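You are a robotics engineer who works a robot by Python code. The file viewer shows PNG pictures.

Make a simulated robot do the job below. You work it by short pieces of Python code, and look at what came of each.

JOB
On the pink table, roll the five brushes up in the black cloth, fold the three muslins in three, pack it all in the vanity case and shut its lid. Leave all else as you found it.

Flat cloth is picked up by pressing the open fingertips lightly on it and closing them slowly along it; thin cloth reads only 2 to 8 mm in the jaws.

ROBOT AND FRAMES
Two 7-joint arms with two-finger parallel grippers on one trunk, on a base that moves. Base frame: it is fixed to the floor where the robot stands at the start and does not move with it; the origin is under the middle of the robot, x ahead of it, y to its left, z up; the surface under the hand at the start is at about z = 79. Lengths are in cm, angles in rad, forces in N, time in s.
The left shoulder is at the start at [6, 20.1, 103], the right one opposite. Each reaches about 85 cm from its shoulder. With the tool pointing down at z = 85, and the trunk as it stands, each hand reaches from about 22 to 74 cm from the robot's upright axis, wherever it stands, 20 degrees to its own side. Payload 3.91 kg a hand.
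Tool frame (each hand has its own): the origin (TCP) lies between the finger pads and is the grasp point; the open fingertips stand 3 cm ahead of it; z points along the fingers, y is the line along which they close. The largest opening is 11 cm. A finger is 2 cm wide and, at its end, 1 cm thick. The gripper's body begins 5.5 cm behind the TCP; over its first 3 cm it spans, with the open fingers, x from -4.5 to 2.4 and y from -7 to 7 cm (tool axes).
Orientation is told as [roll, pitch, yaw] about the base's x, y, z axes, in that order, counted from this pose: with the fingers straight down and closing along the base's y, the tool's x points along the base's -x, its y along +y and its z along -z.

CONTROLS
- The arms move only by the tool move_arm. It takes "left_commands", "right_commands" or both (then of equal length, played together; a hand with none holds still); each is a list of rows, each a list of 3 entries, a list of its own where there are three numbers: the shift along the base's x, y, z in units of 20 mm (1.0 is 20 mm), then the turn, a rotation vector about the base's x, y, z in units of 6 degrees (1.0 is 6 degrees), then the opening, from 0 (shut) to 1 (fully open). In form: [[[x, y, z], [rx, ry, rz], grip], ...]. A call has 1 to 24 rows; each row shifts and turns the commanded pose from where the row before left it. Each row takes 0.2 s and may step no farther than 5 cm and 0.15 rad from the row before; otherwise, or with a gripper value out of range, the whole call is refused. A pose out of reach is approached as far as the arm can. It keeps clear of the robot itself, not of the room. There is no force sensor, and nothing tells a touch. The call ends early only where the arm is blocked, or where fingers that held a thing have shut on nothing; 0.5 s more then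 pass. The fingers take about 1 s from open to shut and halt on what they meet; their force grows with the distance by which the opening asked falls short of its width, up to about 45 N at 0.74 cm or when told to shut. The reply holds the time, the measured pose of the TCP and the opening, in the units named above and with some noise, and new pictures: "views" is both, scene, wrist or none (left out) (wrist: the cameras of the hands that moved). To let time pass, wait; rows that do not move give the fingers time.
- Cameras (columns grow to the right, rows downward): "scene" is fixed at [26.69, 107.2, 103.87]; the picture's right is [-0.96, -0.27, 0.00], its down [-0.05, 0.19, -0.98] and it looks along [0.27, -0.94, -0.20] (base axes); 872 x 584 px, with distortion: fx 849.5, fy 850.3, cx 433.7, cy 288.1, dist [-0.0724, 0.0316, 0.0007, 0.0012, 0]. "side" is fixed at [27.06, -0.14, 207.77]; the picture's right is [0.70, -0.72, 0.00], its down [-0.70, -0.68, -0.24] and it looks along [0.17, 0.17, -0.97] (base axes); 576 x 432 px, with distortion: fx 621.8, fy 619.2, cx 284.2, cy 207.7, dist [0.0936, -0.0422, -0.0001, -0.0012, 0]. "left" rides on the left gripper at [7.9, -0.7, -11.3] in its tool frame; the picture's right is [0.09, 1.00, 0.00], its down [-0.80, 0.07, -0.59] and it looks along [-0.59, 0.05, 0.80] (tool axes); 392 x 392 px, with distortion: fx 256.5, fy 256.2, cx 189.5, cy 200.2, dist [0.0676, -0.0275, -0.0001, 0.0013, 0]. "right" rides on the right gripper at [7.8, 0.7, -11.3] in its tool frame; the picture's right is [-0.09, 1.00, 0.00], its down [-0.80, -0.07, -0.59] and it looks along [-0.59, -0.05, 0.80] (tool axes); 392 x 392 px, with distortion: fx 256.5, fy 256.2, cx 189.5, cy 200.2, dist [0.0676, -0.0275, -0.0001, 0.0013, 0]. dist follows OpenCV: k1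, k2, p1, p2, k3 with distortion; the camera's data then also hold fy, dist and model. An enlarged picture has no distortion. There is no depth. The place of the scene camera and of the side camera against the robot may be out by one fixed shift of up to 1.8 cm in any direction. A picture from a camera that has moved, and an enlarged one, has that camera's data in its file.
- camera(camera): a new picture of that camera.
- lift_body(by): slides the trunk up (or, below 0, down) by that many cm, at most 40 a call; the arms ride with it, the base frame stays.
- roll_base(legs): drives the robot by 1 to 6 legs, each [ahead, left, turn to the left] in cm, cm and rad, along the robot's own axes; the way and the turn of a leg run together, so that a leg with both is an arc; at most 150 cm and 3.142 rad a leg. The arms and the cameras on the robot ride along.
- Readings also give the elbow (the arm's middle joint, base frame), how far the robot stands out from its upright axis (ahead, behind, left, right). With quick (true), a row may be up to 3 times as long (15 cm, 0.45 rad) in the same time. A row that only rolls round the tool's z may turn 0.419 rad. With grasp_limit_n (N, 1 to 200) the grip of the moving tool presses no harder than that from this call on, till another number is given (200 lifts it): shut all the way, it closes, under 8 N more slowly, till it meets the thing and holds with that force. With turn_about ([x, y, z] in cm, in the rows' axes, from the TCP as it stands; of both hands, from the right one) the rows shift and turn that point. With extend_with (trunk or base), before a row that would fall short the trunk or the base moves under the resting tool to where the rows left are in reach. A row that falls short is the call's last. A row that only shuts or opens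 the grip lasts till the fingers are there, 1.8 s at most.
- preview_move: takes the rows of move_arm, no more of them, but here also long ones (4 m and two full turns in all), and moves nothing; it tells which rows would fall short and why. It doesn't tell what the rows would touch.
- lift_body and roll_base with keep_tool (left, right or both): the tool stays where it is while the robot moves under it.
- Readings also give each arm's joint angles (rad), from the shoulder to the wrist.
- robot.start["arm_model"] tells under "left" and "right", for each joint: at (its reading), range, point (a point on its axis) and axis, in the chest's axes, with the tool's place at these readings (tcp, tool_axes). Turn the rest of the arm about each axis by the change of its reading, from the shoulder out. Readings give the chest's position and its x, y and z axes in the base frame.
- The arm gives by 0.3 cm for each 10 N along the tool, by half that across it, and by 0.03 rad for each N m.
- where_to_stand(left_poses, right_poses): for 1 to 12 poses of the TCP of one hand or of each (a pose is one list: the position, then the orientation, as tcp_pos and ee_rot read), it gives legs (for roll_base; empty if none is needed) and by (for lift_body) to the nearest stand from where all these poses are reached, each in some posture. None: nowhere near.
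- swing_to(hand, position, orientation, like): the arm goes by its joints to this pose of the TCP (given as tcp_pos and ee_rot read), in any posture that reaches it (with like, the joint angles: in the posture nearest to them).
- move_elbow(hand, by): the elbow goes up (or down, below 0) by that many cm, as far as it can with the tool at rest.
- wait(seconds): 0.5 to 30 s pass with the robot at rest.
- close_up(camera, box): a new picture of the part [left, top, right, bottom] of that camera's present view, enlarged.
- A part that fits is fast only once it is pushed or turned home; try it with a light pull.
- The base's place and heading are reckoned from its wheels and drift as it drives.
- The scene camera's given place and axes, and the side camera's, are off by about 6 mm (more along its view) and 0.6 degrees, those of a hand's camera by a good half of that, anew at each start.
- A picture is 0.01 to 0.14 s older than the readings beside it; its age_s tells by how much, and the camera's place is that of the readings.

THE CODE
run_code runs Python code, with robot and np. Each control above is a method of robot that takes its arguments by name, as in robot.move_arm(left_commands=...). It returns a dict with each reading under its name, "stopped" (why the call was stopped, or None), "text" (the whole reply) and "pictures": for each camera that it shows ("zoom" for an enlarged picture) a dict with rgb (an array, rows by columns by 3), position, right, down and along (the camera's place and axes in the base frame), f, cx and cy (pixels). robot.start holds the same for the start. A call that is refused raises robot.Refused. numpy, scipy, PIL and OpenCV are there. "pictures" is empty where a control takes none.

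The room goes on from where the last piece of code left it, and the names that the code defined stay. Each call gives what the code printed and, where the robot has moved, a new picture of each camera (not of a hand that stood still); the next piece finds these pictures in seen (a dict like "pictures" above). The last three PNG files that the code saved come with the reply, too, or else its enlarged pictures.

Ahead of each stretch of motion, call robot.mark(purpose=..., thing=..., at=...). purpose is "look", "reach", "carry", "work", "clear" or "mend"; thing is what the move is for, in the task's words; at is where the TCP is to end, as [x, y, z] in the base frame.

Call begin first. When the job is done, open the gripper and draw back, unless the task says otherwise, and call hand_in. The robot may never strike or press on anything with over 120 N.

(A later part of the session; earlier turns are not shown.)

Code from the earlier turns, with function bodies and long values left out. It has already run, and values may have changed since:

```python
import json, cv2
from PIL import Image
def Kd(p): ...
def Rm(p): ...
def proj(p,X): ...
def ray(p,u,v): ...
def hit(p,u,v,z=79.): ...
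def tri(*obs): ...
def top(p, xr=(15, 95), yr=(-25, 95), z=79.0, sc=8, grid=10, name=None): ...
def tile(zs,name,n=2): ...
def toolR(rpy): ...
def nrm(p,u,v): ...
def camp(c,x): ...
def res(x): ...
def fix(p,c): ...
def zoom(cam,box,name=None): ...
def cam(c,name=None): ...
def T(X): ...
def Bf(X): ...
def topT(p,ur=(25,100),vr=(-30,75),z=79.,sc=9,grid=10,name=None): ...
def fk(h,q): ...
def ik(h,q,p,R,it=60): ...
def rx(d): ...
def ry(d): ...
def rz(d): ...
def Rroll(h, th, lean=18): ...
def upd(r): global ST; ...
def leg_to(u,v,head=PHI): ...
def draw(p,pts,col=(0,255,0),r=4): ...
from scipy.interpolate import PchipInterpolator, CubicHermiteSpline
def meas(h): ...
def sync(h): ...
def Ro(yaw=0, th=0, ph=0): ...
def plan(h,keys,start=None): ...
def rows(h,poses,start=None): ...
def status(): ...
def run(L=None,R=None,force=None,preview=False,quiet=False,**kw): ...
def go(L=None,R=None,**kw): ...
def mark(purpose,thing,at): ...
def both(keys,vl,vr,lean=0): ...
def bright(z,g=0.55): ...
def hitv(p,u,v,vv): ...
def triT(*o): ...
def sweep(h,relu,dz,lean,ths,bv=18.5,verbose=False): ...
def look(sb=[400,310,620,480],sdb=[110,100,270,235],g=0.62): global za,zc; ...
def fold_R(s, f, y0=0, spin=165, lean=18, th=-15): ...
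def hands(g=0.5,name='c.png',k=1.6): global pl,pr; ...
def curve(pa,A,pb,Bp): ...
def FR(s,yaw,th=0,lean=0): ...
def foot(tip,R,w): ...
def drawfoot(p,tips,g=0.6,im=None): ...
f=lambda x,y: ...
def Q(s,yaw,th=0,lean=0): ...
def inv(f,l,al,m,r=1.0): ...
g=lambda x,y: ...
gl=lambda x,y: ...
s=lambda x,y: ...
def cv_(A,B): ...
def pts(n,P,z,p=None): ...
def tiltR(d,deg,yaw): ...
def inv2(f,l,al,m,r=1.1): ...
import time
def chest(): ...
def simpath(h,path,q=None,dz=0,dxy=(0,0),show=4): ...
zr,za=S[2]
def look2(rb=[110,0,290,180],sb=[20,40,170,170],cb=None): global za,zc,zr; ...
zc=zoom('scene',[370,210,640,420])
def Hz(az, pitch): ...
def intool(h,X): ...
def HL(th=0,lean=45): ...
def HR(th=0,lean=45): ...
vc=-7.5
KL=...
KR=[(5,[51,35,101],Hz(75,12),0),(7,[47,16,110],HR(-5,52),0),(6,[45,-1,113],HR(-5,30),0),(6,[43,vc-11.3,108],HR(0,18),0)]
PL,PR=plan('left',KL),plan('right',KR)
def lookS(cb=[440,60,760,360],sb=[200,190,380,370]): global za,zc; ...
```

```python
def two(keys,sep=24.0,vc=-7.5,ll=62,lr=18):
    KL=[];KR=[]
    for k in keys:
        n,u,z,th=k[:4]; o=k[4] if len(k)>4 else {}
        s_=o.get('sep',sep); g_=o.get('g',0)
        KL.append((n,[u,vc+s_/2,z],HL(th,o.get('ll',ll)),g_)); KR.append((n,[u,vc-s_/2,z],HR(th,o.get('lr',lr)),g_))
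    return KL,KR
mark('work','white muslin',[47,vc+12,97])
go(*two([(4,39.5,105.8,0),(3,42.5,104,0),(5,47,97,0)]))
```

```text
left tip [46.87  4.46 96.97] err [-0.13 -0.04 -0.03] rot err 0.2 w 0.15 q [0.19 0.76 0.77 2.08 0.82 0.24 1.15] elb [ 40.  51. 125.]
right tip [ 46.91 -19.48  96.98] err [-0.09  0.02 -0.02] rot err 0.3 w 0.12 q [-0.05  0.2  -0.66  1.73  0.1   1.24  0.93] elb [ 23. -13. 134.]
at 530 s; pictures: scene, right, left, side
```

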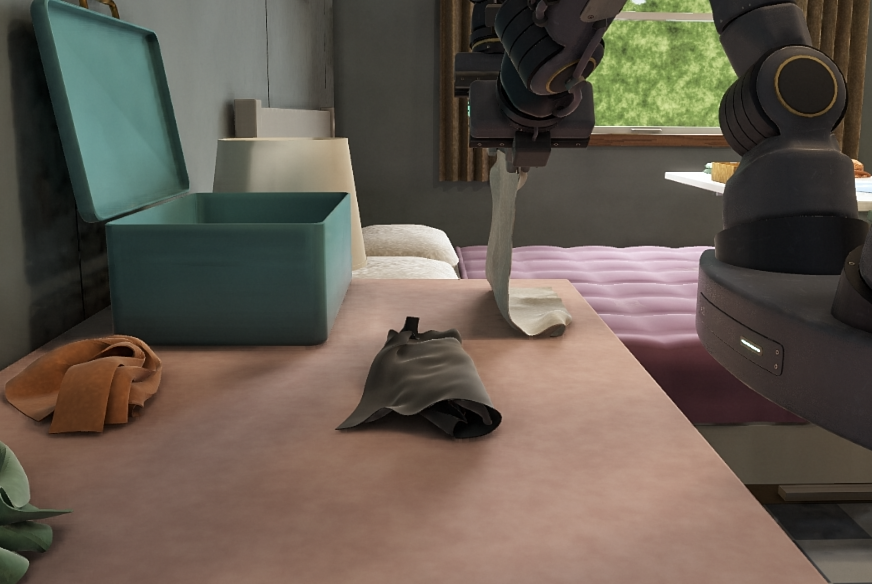

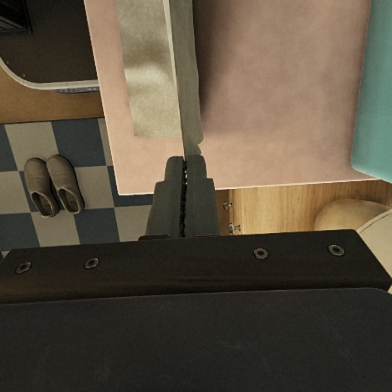

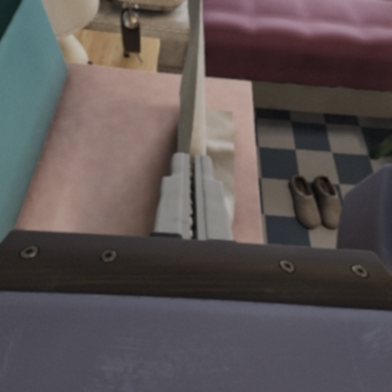

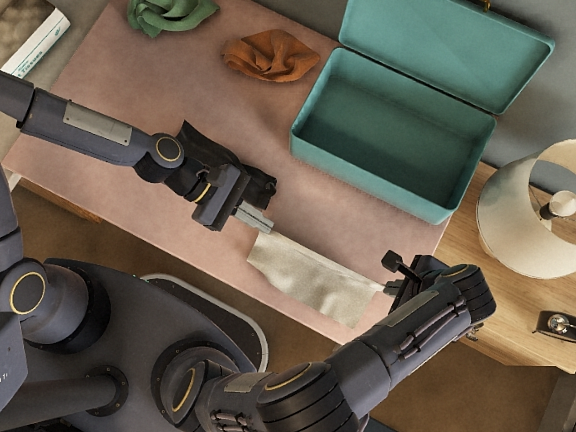

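```python
lookS(cb=[460,140,680,350]); hands(0.8)
```

```text
at 530 s; pictures: a.png, b.png, c.png
```

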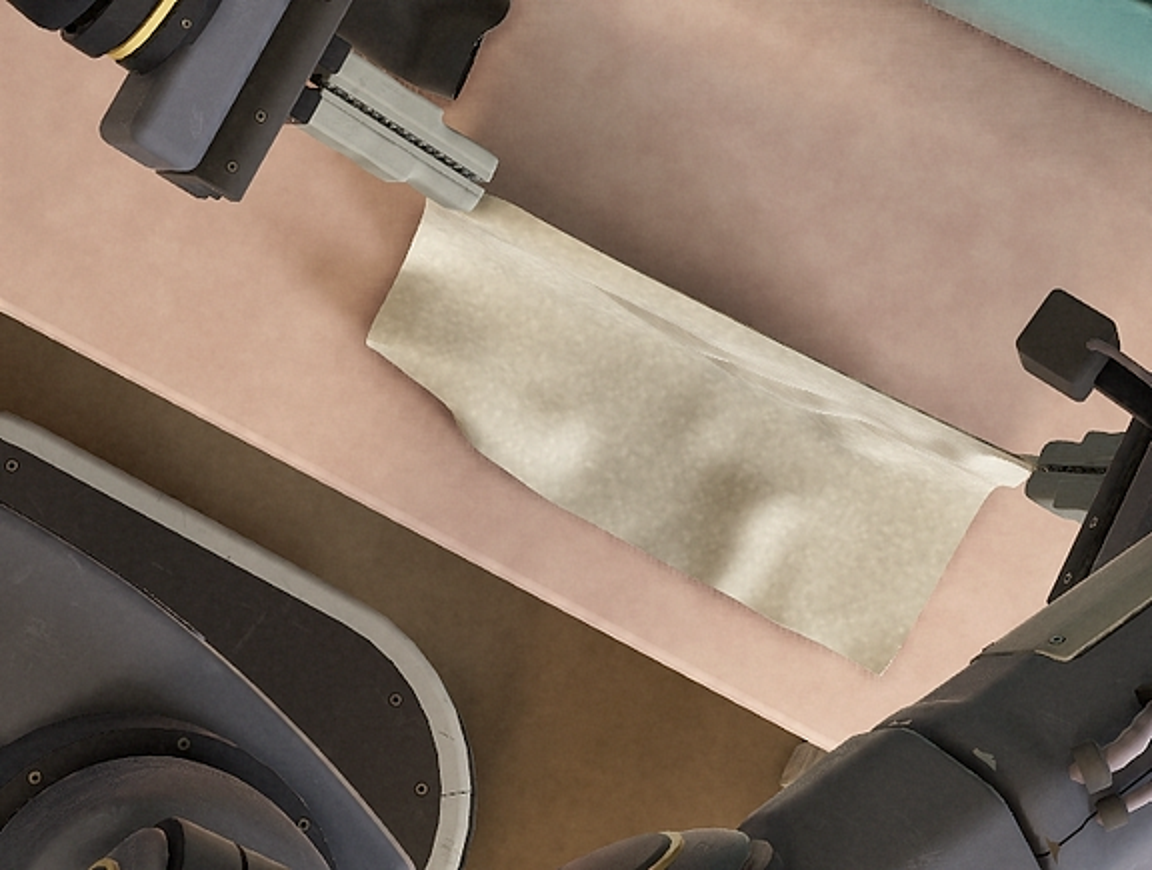

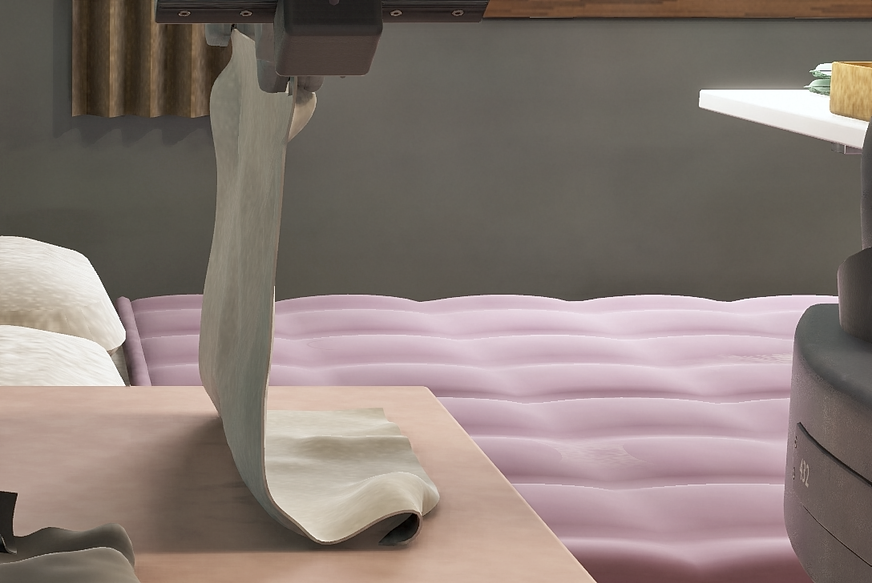

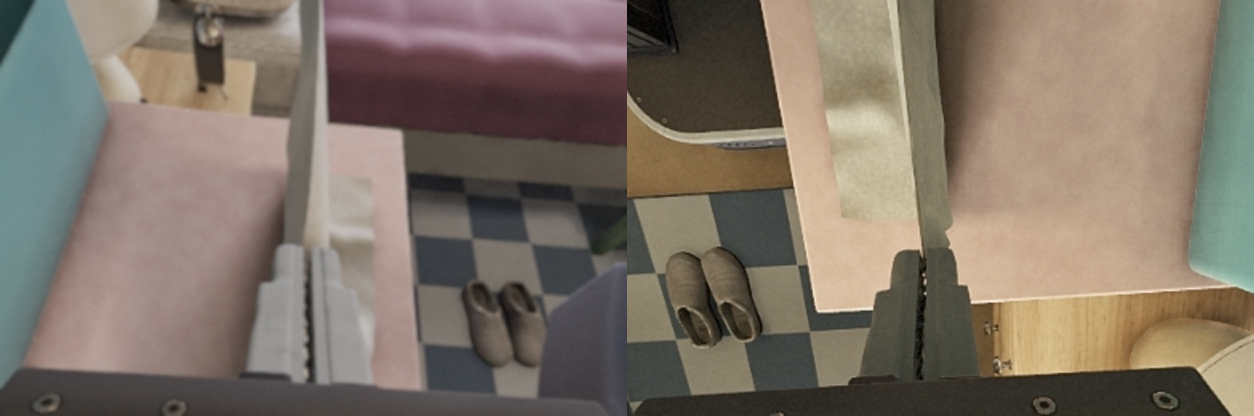

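```python
pts('hem',np.array([(880,673),(750,605),(600,528),(480,452),(452,410),(368,343)])/2,79.3)
pts('right edge',np.array([(880,673),(930,575),(985,500)])/2,79.3)
for q in [(380,543),(410,540),(420,527),(405,513),(370,524),(325,542),(295,528),(272,500),(265,460),(268,380),(275,280),(287,150),(293,90)]: print(q,hitv(zc,*q,5.3))
```

```text
hem [(39.7, -17.9), (39.7, -11.8), (39.6, -4.8), (40.1, 1.1), (41.1, 3.0), (42.0, 7.6)]
right edge [(39.7, -17.9), (44.3, -18.0), (48.2, -18.7)]
(380, 543) [43.05  5.3  78.63]
(410, 540) [41.88  5.3  78.75]
(420, 527) [41.51  5.3  79.27]
(405, 513) [42.11  5.3  79.83]
(370, 524) [43.46  5.3  79.4 ]
(325, 542) [45.2   5.3  78.68]
(295, 528) [46.38  5.3  79.24]
(272, 500) [47.29  5.3  80.36]
(265, 460) [47.6   5.3  81.95]
(268, 380) [47.54  5.3  85.1 ]
(275, 280) [47.34  5.3  88.97]
(287, 150) [46.99  5.3  93.91]
(293, 90) [46.81  5.3  96.15]
at 530 s; pictures: none, as the robot has not moved
```

```python
def sim2d(keys,Lb=1.9,mu=0.35,muc=0.6,ky=9.,L=25.8,N=22,tk=0.2,release=True,state=None):
    ds=L/N; g=981.; EA=4000*g; Bn=Lb**3*g; dt=2.5e-4; m=np.full(N+1,ds); m[[0,-1]]/=2
    x0,z0=keys[0][1:3]
    X=np.stack([np.full(N+1,x0,float),z0-L+np.arange(N+1)*ds],1); V=np.zeros_like(X); a0=np.zeros(N-1)
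    t=np.cumsum([k[0] for k in keys])*0.2; t-=t[0]; H=PchipInterpolator(t,np.array([list(k[1:3])+[k[3] if len(k)>3 else 0] for k in keys],float))
    ts=np.arange(0,t[-1]+(1.2 if release else 0.3),dt); HH=H(np.minimum(ts,t[-1])); snaps=[]; ti=1
    I=np.arange(N+1)[:,None]; J=np.arange(N)[None,:]; far=(abs(I-J-0.5)>2); kc=600*g
    for n,tt in enumerate(ts):
        E=np.diff(X,axis=0); l=np.hypot(*E.T); Tn=E/l[:,None]; Nn=np.stack([-Tn[:,1],Tn[:,0]],1)
        F=np.zeros_like(X); F[:,1]=-g*m
        fs=(EA*(l/ds-1)+0.5*EA*dt*(np.diff(V,axis=0)*Tn).sum(1)/ds)[:,None]*Tn; F[:-1]+=fs; F[1:]-=fs
        a=np.arctan2(Tn[:-1,0]*Tn[1:,1]-Tn[:-1,1]*Tn[1:,0],(Tn[:-1]*Tn[1:]).sum(1))
        a0=np.clip(a0,a-ky*ds,a+ky*ds); M=Bn*(a-a0)/ds
        tq=np.zeros(N); tq[:-1]+=M; tq[1:]-=M
        held=(not release) or tt<t[-1]+0.3
        if held:
            th=np.radians(HH[n,2]); dd=np.array([np.sin(th),np.cos(th)]); tq[-1]+=0.15*Bn/ds*np.arctan2(Tn[-1,0]*dd[1]-Tn[-1,1]*dd[0],Tn[-1]@dd)
        fb=(tq/l)[:,None]*Nn; F[1:]+=fb; F[:-1]-=fb
        fn=kc*np.maximum(0,tk/2-X[:,1]); F[:,1]+=fn-(fn>0)*300*V[:,1]; F[:,0]-=mu*fn*np.clip(V[:,0]/0.3,-1,1)
        if n%20==0:
            D=X[:,None]-X[None,:-1]; s_=np.clip((D*Tn[None]).sum(2)/l,0,1); C=D-s_[...,None]*E[None]; ii,jj=np.nonzero((np.hypot(C[...,0],C[...,1])<tk+0.25)&far)
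        if len(ii):
            D=X[ii]-X[jj]; s_=np.clip((D*Tn[jj]).sum(1)/l[jj],0,1); C=D-s_[:,None]*E[jj]; dn=np.hypot(*C.T)+1e-9; nn=C/dn[:,None]; f_=0.5*kc*np.maximum(0,tk-dn)
            vr=V[ii]-V[jj]*(1-s_[:,None])-V[jj+1]*s_[:,None]; tn=np.stack([-nn[:,1],nn[:,0]],1)
            ff=(f_-(f_>0)*100*(vr*nn).sum(1))[:,None]*nn-(muc*f_*np.clip((vr*tn).sum(1)/0.5,-1,1))[:,None]*tn
            np.add.at(F,ii,ff); np.add.at(F,jj,-ff*(1-s_[:,None])); np.add.at(F,jj+1,-ff*s_[:,None])
        V+=dt*(F/m[:,None]-6*V)
        if held: V[-1]=(HH[n,:2]-X[-1])/dt
        X=X+dt*V
        if ti<len(t) and tt>=t[ti]: snaps.append(X.copy()); ti+=1
    snaps.append(X.copy()); return snaps
def draw2d(runs,name='a.png',sc=22,H=21):
    ims=[]
    for sn in runs:
        im=np.full((H*sc,24*sc,3),255,np.uint8)
        for x in range(-6,18): cv2.line(im,((x+6)*sc,0),((x+6)*sc,H*sc),(225,225,225) if x%4 else (170,170,170),1)
        for i,X in enumerate(sn):
            c=(0,0,0) if i==len(sn)-1 else [(255,0,0),(0,150,0),(0,0,255),(200,120,0),(160,0,160),(0,160,160)][i%6]
            cv2.polylines(im,[(np.stack([(X[:,0]+6)*sc,(H-0.5-X[:,1])*sc],1)*16).astype(np.int32)],False,c,1+(i==len(sn)-1),cv2.LINE_AA,4)
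        ims.append(im)
    while len(ims)%3: ims.append(ims[0]*0+255)
    Image.fromarray(np.vstack([np.hstack(ims[i:i+3]) for i in range(0,len(ims),3)])).save(name)
def zsum(X):
    x=X[:,0]; n=len(x); i=np.argmax(x[:int(n*0.55)]); j=i+np.argmin(x[i:int(n*0.9)])
    return 'hem %.1f fold1 %.1f fold2 %.1f end %.1f top %.1f'%(x[0],x[i],x[j],x[-1],X[:,1].max())
S1=[(0,0,26.3),(3,3,24.8),(5,7.4,18)]
cands=[S1+[(6,0,9.7),(6,8.3,1.2,40)],S1+[(4,1.5,16.5),(4,-1.5,10.5),(4,4.5,8,20),(4,8.3,1.2,40)],S1+[(4,1,15),(4,0,10),(4,6,7,20),(4,8.3,1.2,40)]]
t0=time.time(); runs=[sim2d(k) for k in cands]; print(time.time()-t0)
for r_ in runs: print(zsum(r_[-1]))
draw2d(runs)
```

```text
9.012244462966919
hem -0.1 fold1 8.9 fold2 0.5 end 7.2 top 1.9
hem -0.2 fold1 7.6 fold2 -0.3 end 7.9 top 2.0
hem -0.2 fold1 8.5 fold2 0.6 end 7.8 top 1.9
at 530 s; pictures: a.png
```

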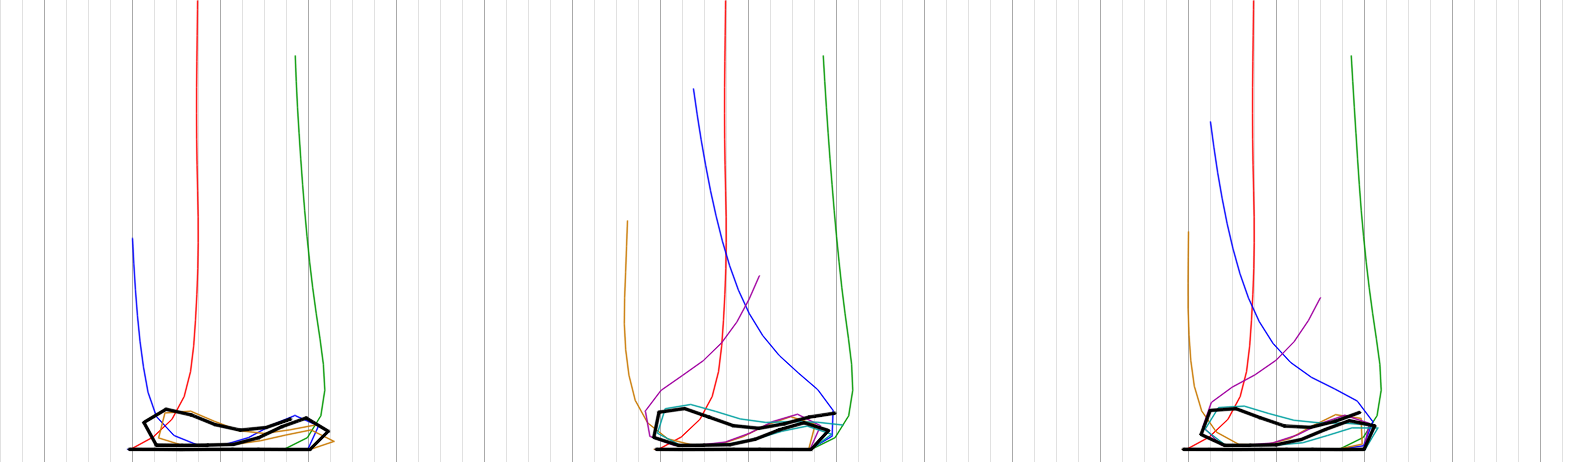

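```python
mark('mend','white muslin',[42,vc+12,97])
go(*two([(5,49.5,107,0),(2,49.3,105.3,0),(3,46.3,103.8,0),(5,42,97,0)]))
lookS(cb=[440,140,660,350])
```

```text
left tip [41.83  4.43 97.08] err [-0.17 -0.07  0.08] rot err 0.3 w 0.15 q [0.28 0.79 0.95 2.24 0.92 0.06 1.06] elb [ 40.  52. 123.]
right tip [ 41.95 -19.48  97.01] err [-0.05  0.02  0.01] rot err 0.3 w 0.12 q [-0.05  0.06 -0.68  1.86  0.    1.22  0.93] elb [ 18. -14. 135.]
at 535 s; pictures: scene, right, left, side, a.png, b.png
```

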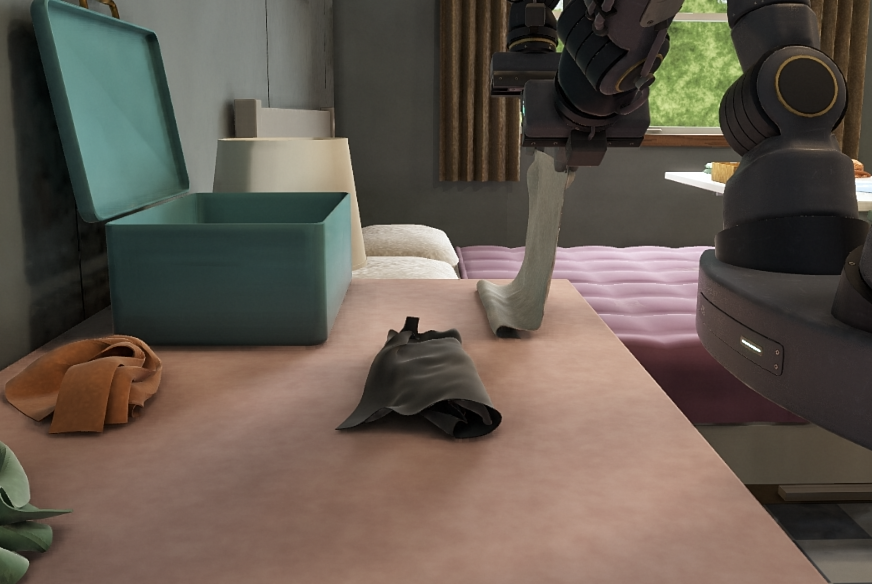

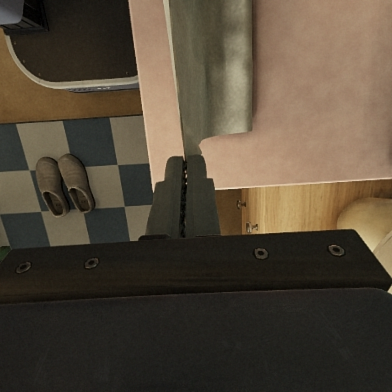

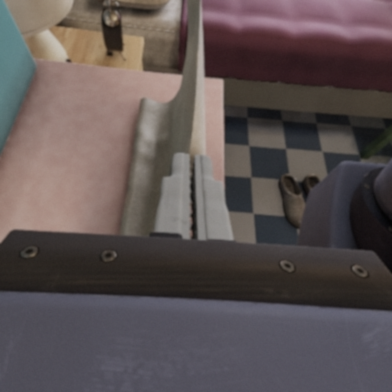

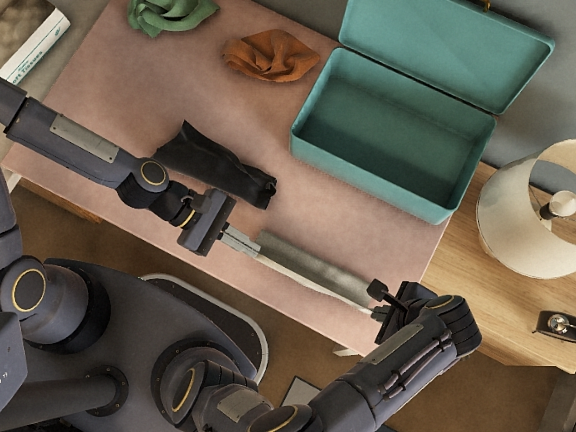

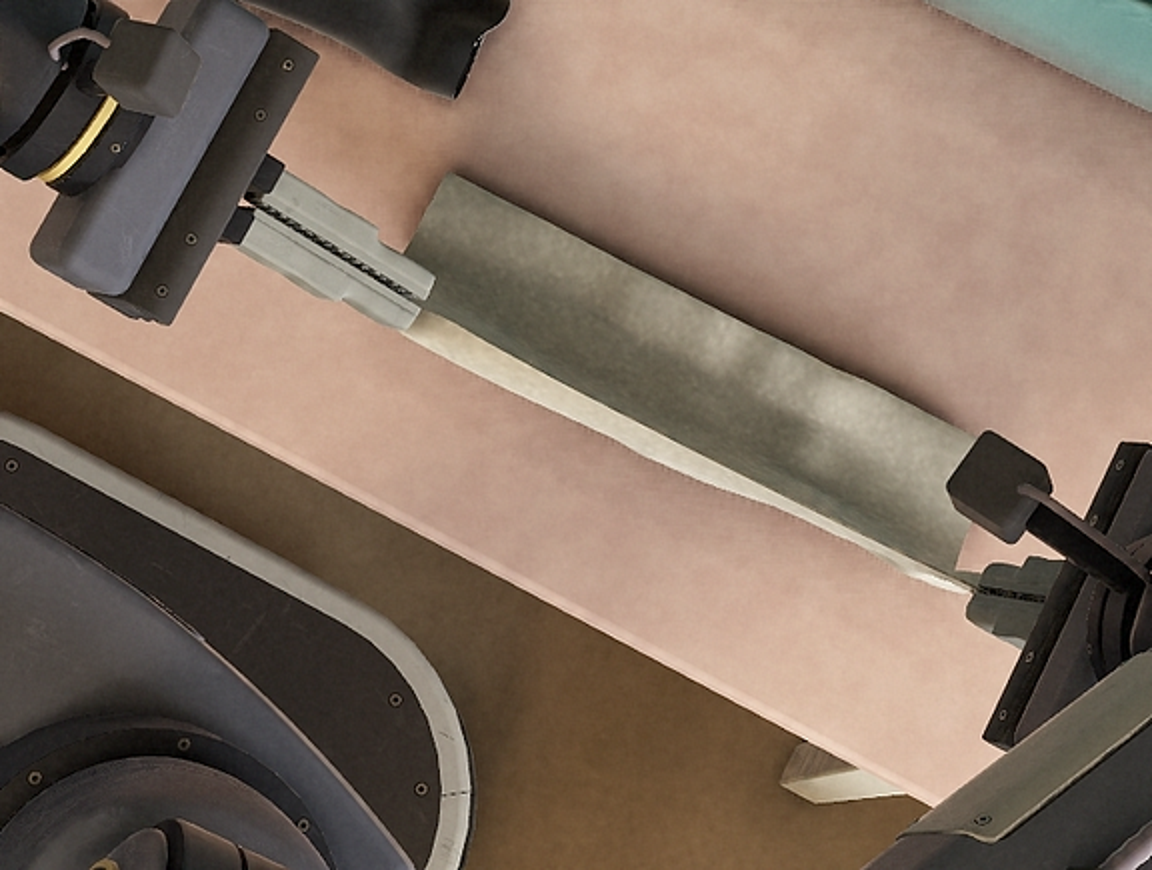

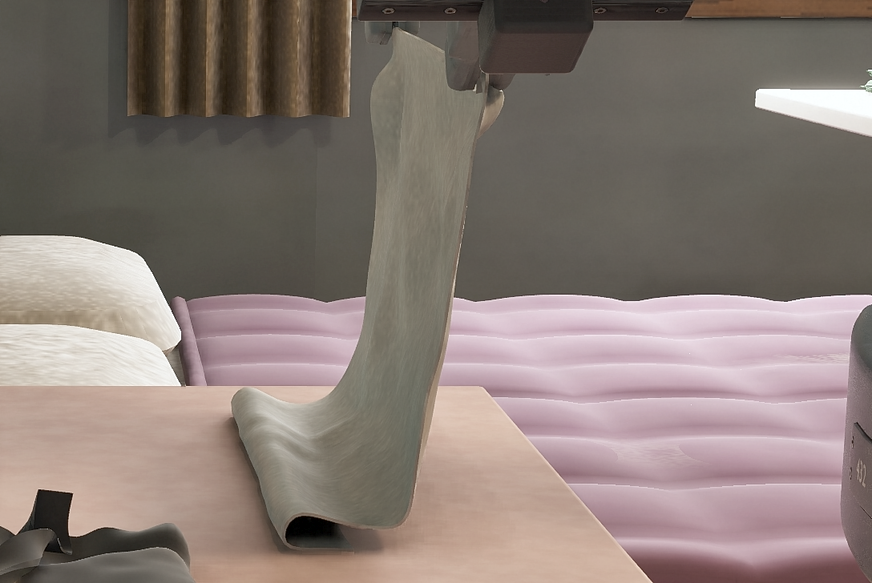

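```python
go(*two([(6,42,104.8,0)]))
lookS(cb=[440,140,660,350])
```

```text
left tip [ 41.82   4.45 104.88] err [-0.18 -0.05  0.08] rot err 0.2 w 0.15 q [0.09 0.43 0.8  2.16 0.92 0.36 1.35] elb [ 31.  50. 131.]
right tip [ 41.93 -19.41 104.84] err [-0.07  0.09  0.04] rot err 0.3 w 0.12 q [-0.11 -0.06 -0.6   1.71 -0.07  1.46  1.08] elb [ 14. -14. 135.]
at 537 s; pictures: scene, right, left, side, a.png, b.png
```

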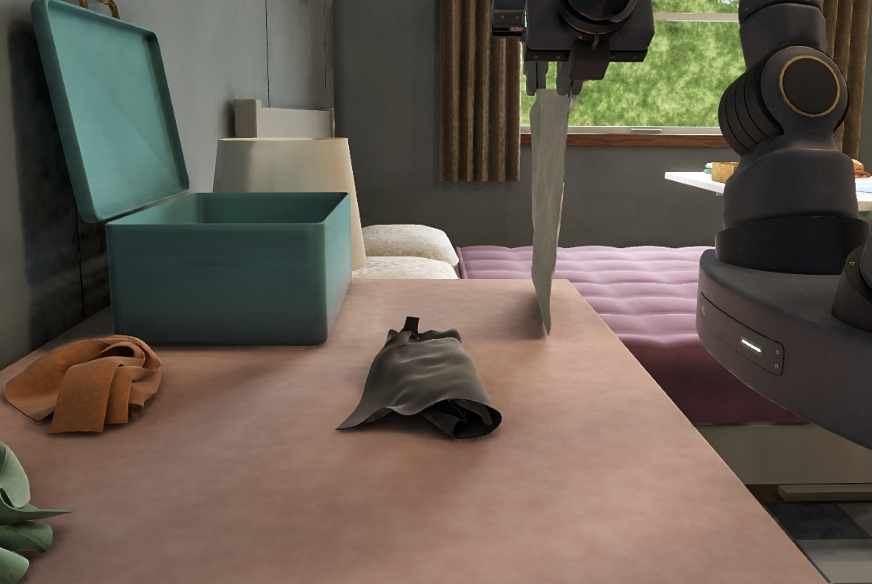

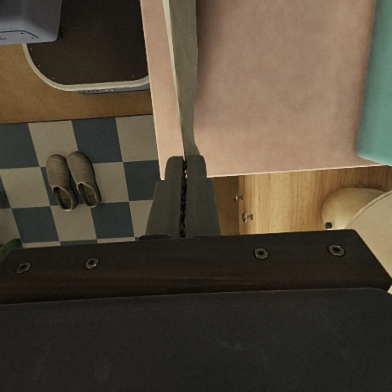

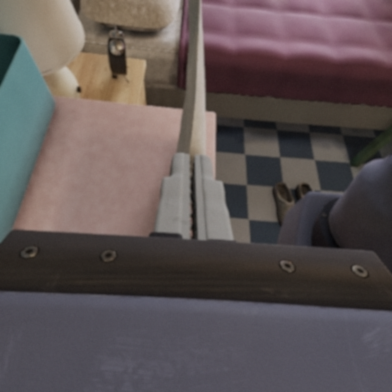

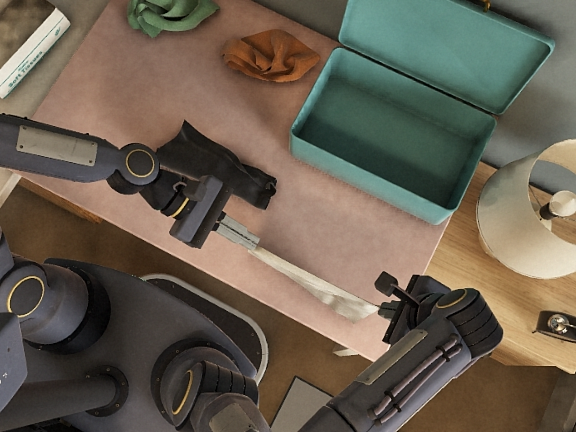

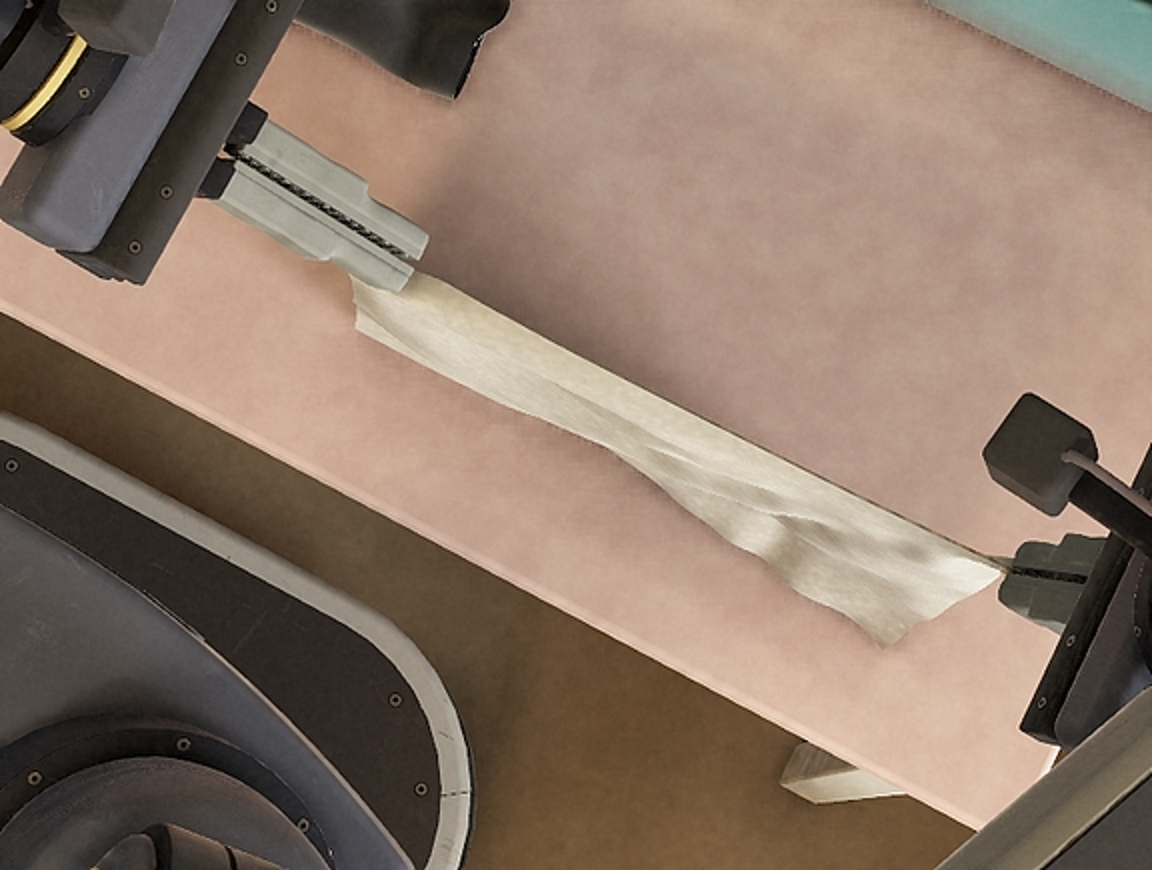

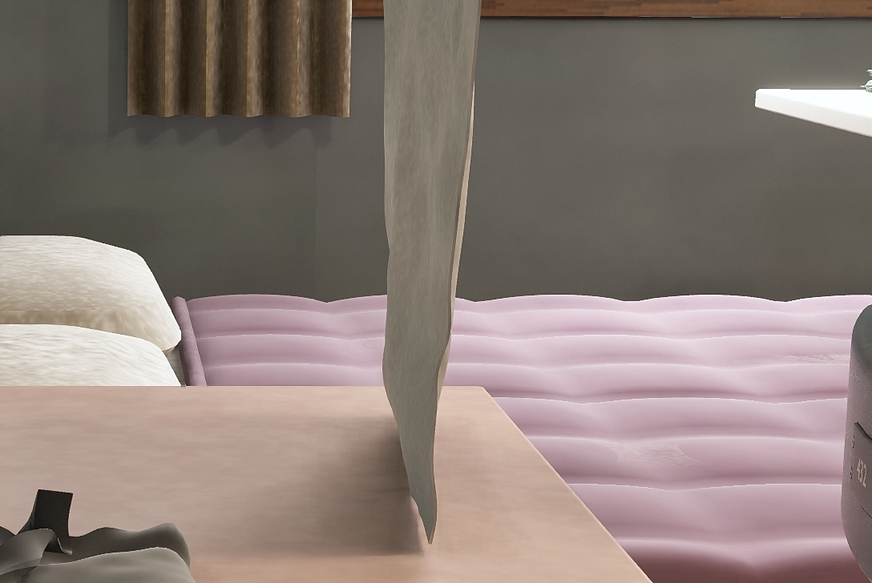

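```python
mark('work','white muslin',[49,vc+12,97])
go(*two([(2,42.8,104.0,0),(4,45.8,103,0),(5,49,97.2,0)]))
lookS(cb=[440,140,660,350])
```

```text
left tip [48.85  4.47 97.21] err [-0.15 -0.03  0.01] rot err 0.1 w 0.15 q [0.14 0.74 0.69 2.02 0.81 0.32 1.17] elb [ 40.  50. 125.]
right tip [ 48.89 -19.43  97.25] err [-0.11  0.07  0.05] rot err 0.3 w 0.12 q [-0.02  0.25 -0.61  1.67  0.12  1.26  0.95] elb [ 25. -13. 134.]
at 540 s; pictures: scene, right, left, side, a.png, b.png
```

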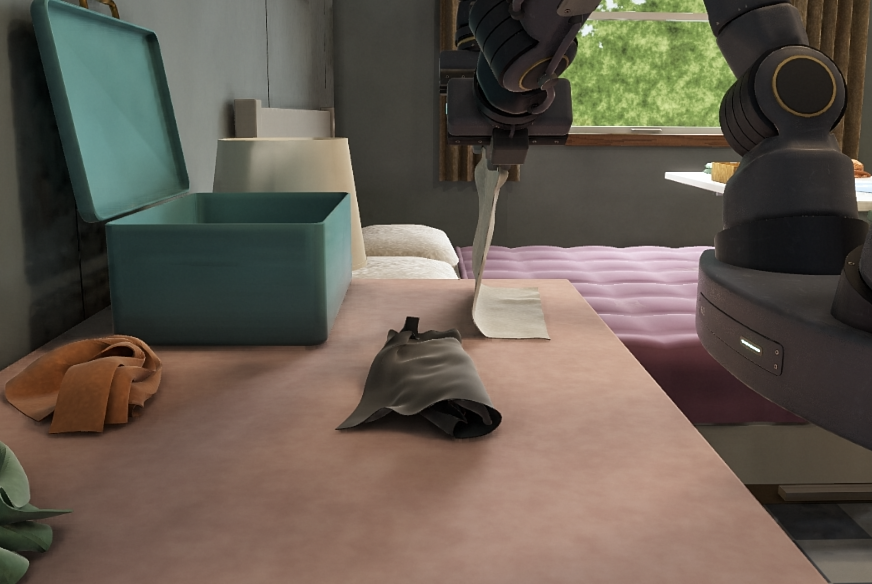

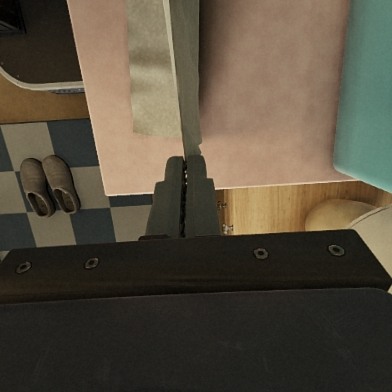

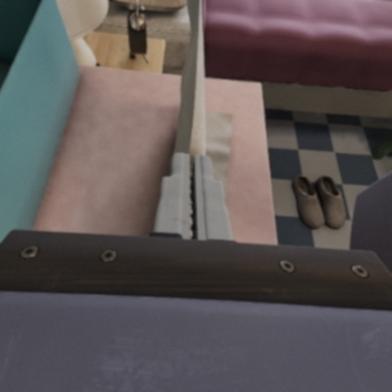

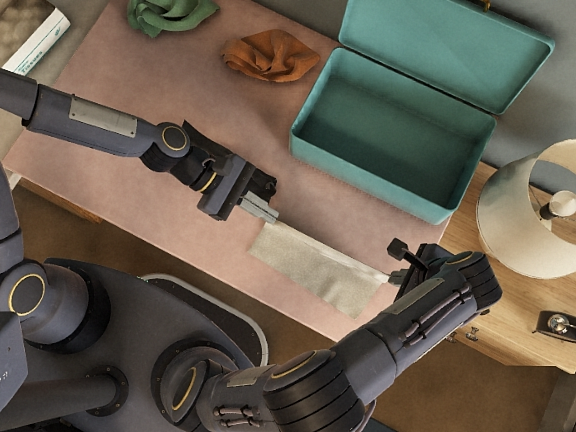

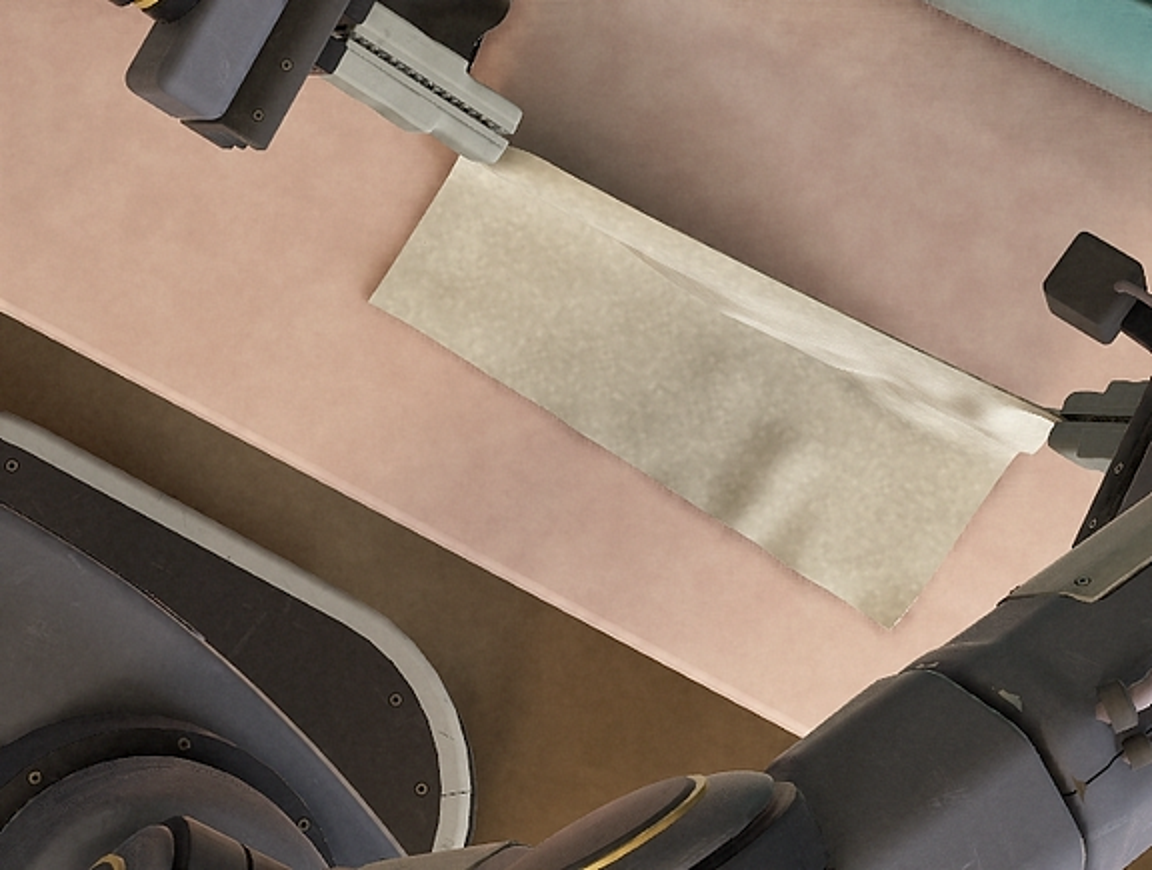

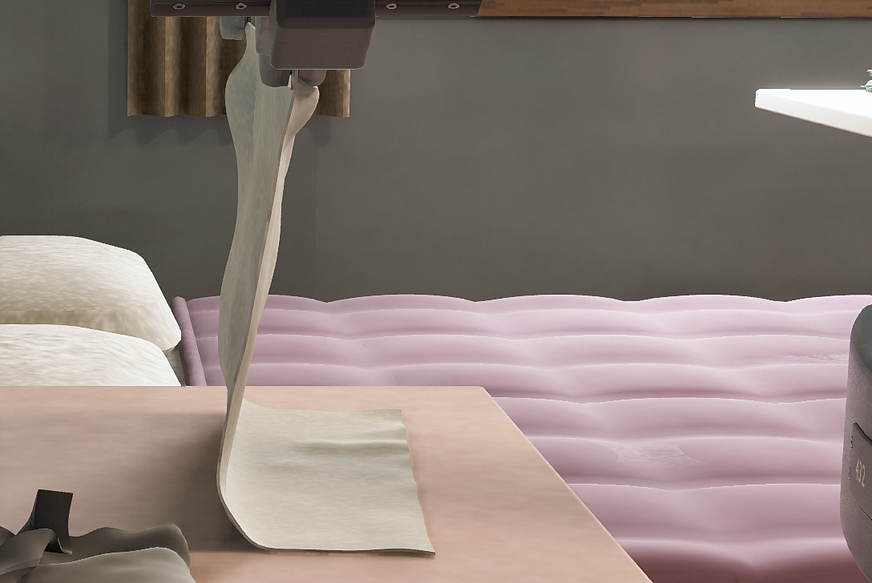

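```python
pts('hem',np.array([(892,630),(750,535),(600,441),(480,368),(369,301)])/2,79.15)
print([hitv(zc,*q,8.0)[[0,2]] for q in [(435,554),(260,548),(235,520),(218,480),(225,430),(250,330),(272,220),(292,100)]])
S1=[(0,0,26.0),(3,3,24.5),(5,7.0,18.5)]
cands=[S1+[(4,1.2,16),(4,-0.7,10.2),(4,5.3,7.5,10),(4,8.0,2.5,15)],S1+[(4,1.2,16.5),(4,-1.0,10.3),(4,5,7.8,10),(4,8.0,2.5,15)],S1+[(4,1.2,16.5),(4,-1.0,10.3),(4,5,7.8,10),(4,8.3,2.5,15)]]
runs=[sim2d(k,ky=ky_) for k,ky_ in zip(cands,(9,9,0.5))]
for r_ in runs: print(zsum(r_[-1]),r_[1][:,0].max())
draw2d(runs)
```

```text
hem [(41.5, -17.6), (42.3, -10.5), (42.9, -3.1), (43.3, 2.8), (43.6, 8.4)]
[array([43.48, 78.92]), array([50.1 , 79.17]), array([51.05, 80.26]), array([51.71, 81.8 ]), array([51.47, 83.72]), array([50.58, 87.5 ]), array([49.82, 91.59]), array([49.16, 95.96])]
hem 0.9 fold1 4.3 fold2 4.3 end 17.2 top 1.7 7.0
hem 0.9 fold1 4.3 fold2 4.3 end 17.2 top 1.7 7.0
hem 2.2 fold1 6.9 fold2 -0.1 end 9.1 top 0.9 7.0
at 540 s; pictures: a.png
```

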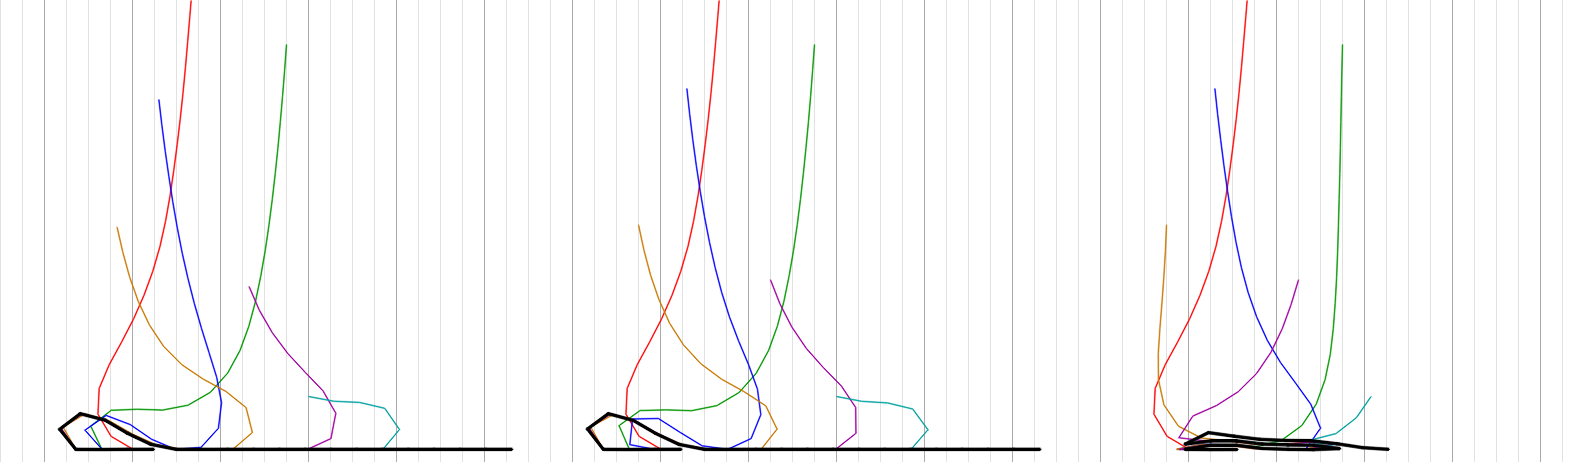

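```python
S1=[(0,-1.5,26.0),(3,-0.5,25.8),(6,2,25.4),(6,6.4,18.6)]
cands=[S1+[(4,1.2,16),(4,-0.7,10.2),(4,5.3,7.5,10),(4,8.0,2.5,15)],S1+[(4,1.2,16.5),(4,-1.0,10.3),(4,5,7.8,10),(4,8.0,2.5,15)],S1+[(4,1.2,16),(4,-0.7,10.2),(4,5.3,7.5,10),(4,8.0,2.5,15)]]
runs=[sim2d(k,ky=ky_) for k,ky_ in zip(cands,(9,9,0.7))]
for r_ in runs: print(zsum(r_[-1]),r_[2][:,0].max(),r_[2][0,0])
draw2d(runs)
```

```text
hem -0.6 fold1 8.1 fold2 0.4 end 8.0 top 2.0 7.773669922556196 -0.5544296192957804
hem -0.6 fold1 7.9 fold2 0.3 end 8.0 top 2.0 7.782622844959778 -0.5591758538532905
hem -0.5 fold1 7.7 fold2 -0.5 end 8.8 top 0.6 7.773669922556196 -0.5544296192957804
at 540 s; pictures: a.png
```

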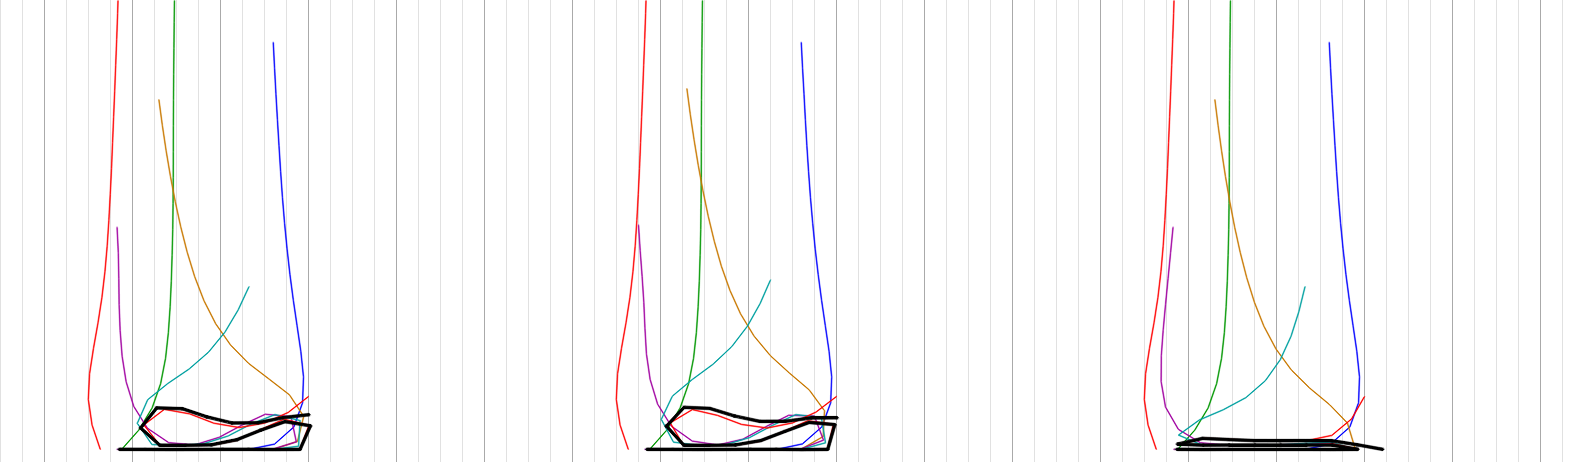

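```python
def zl2(keys,O,psi,sep=24.0,dv=-0.25,ll=62,lr=18):
    ex=np.array([np.cos(np.radians(psi)),np.sin(np.radians(psi))]); ey=np.array([-ex[1],ex[0]]); KL=[];KR=[]
    for k in keys:
        n,x,z,th=k[:4]; o=k[4] if len(k)>4 else {}
        s_=o.get('sep',sep); g_=o.get('g',0); c=np.array(O)+x*ex+dv*ey
        KL.append((n,[*(c+ey*s_/2+o.get('xl',0)*ex),79+z+o.get('zl',0)],rz(psi)@HL(th,o.get('ll',ll)),g_)); KR.append((n,[*(c-ey*s_/2+o.get('xr',0)*ex),79+z+o.get('zr',0)],rz(psi)@HR(th,o.get('lr',lr)),g_))
    return KL,KR
O=[42.6,-4.6]; psi=-4.6
K=zl2([(5,1.2,16.2,0,dict(ll=58)),(5,-0.9,10.1,0,dict(ll=52))],O,psi)
mark('work','white muslin',K[0][-1][1])
go(*K)
lookS(cb=[450,200,620,350])
```

```text
left tip [42.41  7.14 89.16] err [-0.23 -0.04  0.06] rot err 0.2 w 0.15 q [0.11 0.8  0.62 2.19 0.75 0.17 1.09] elb [ 41.  49. 124.]
right tip [ 40.61 -16.7   89.17] err [-0.11  0.03  0.07] rot err 0.4 w 0.12 q [ 0.02  0.15 -0.67  2.08  0.1   0.9   0.89] elb [ 21. -14. 134.]
at 543 s; pictures: scene, right, left, side, a.png, b.png
```

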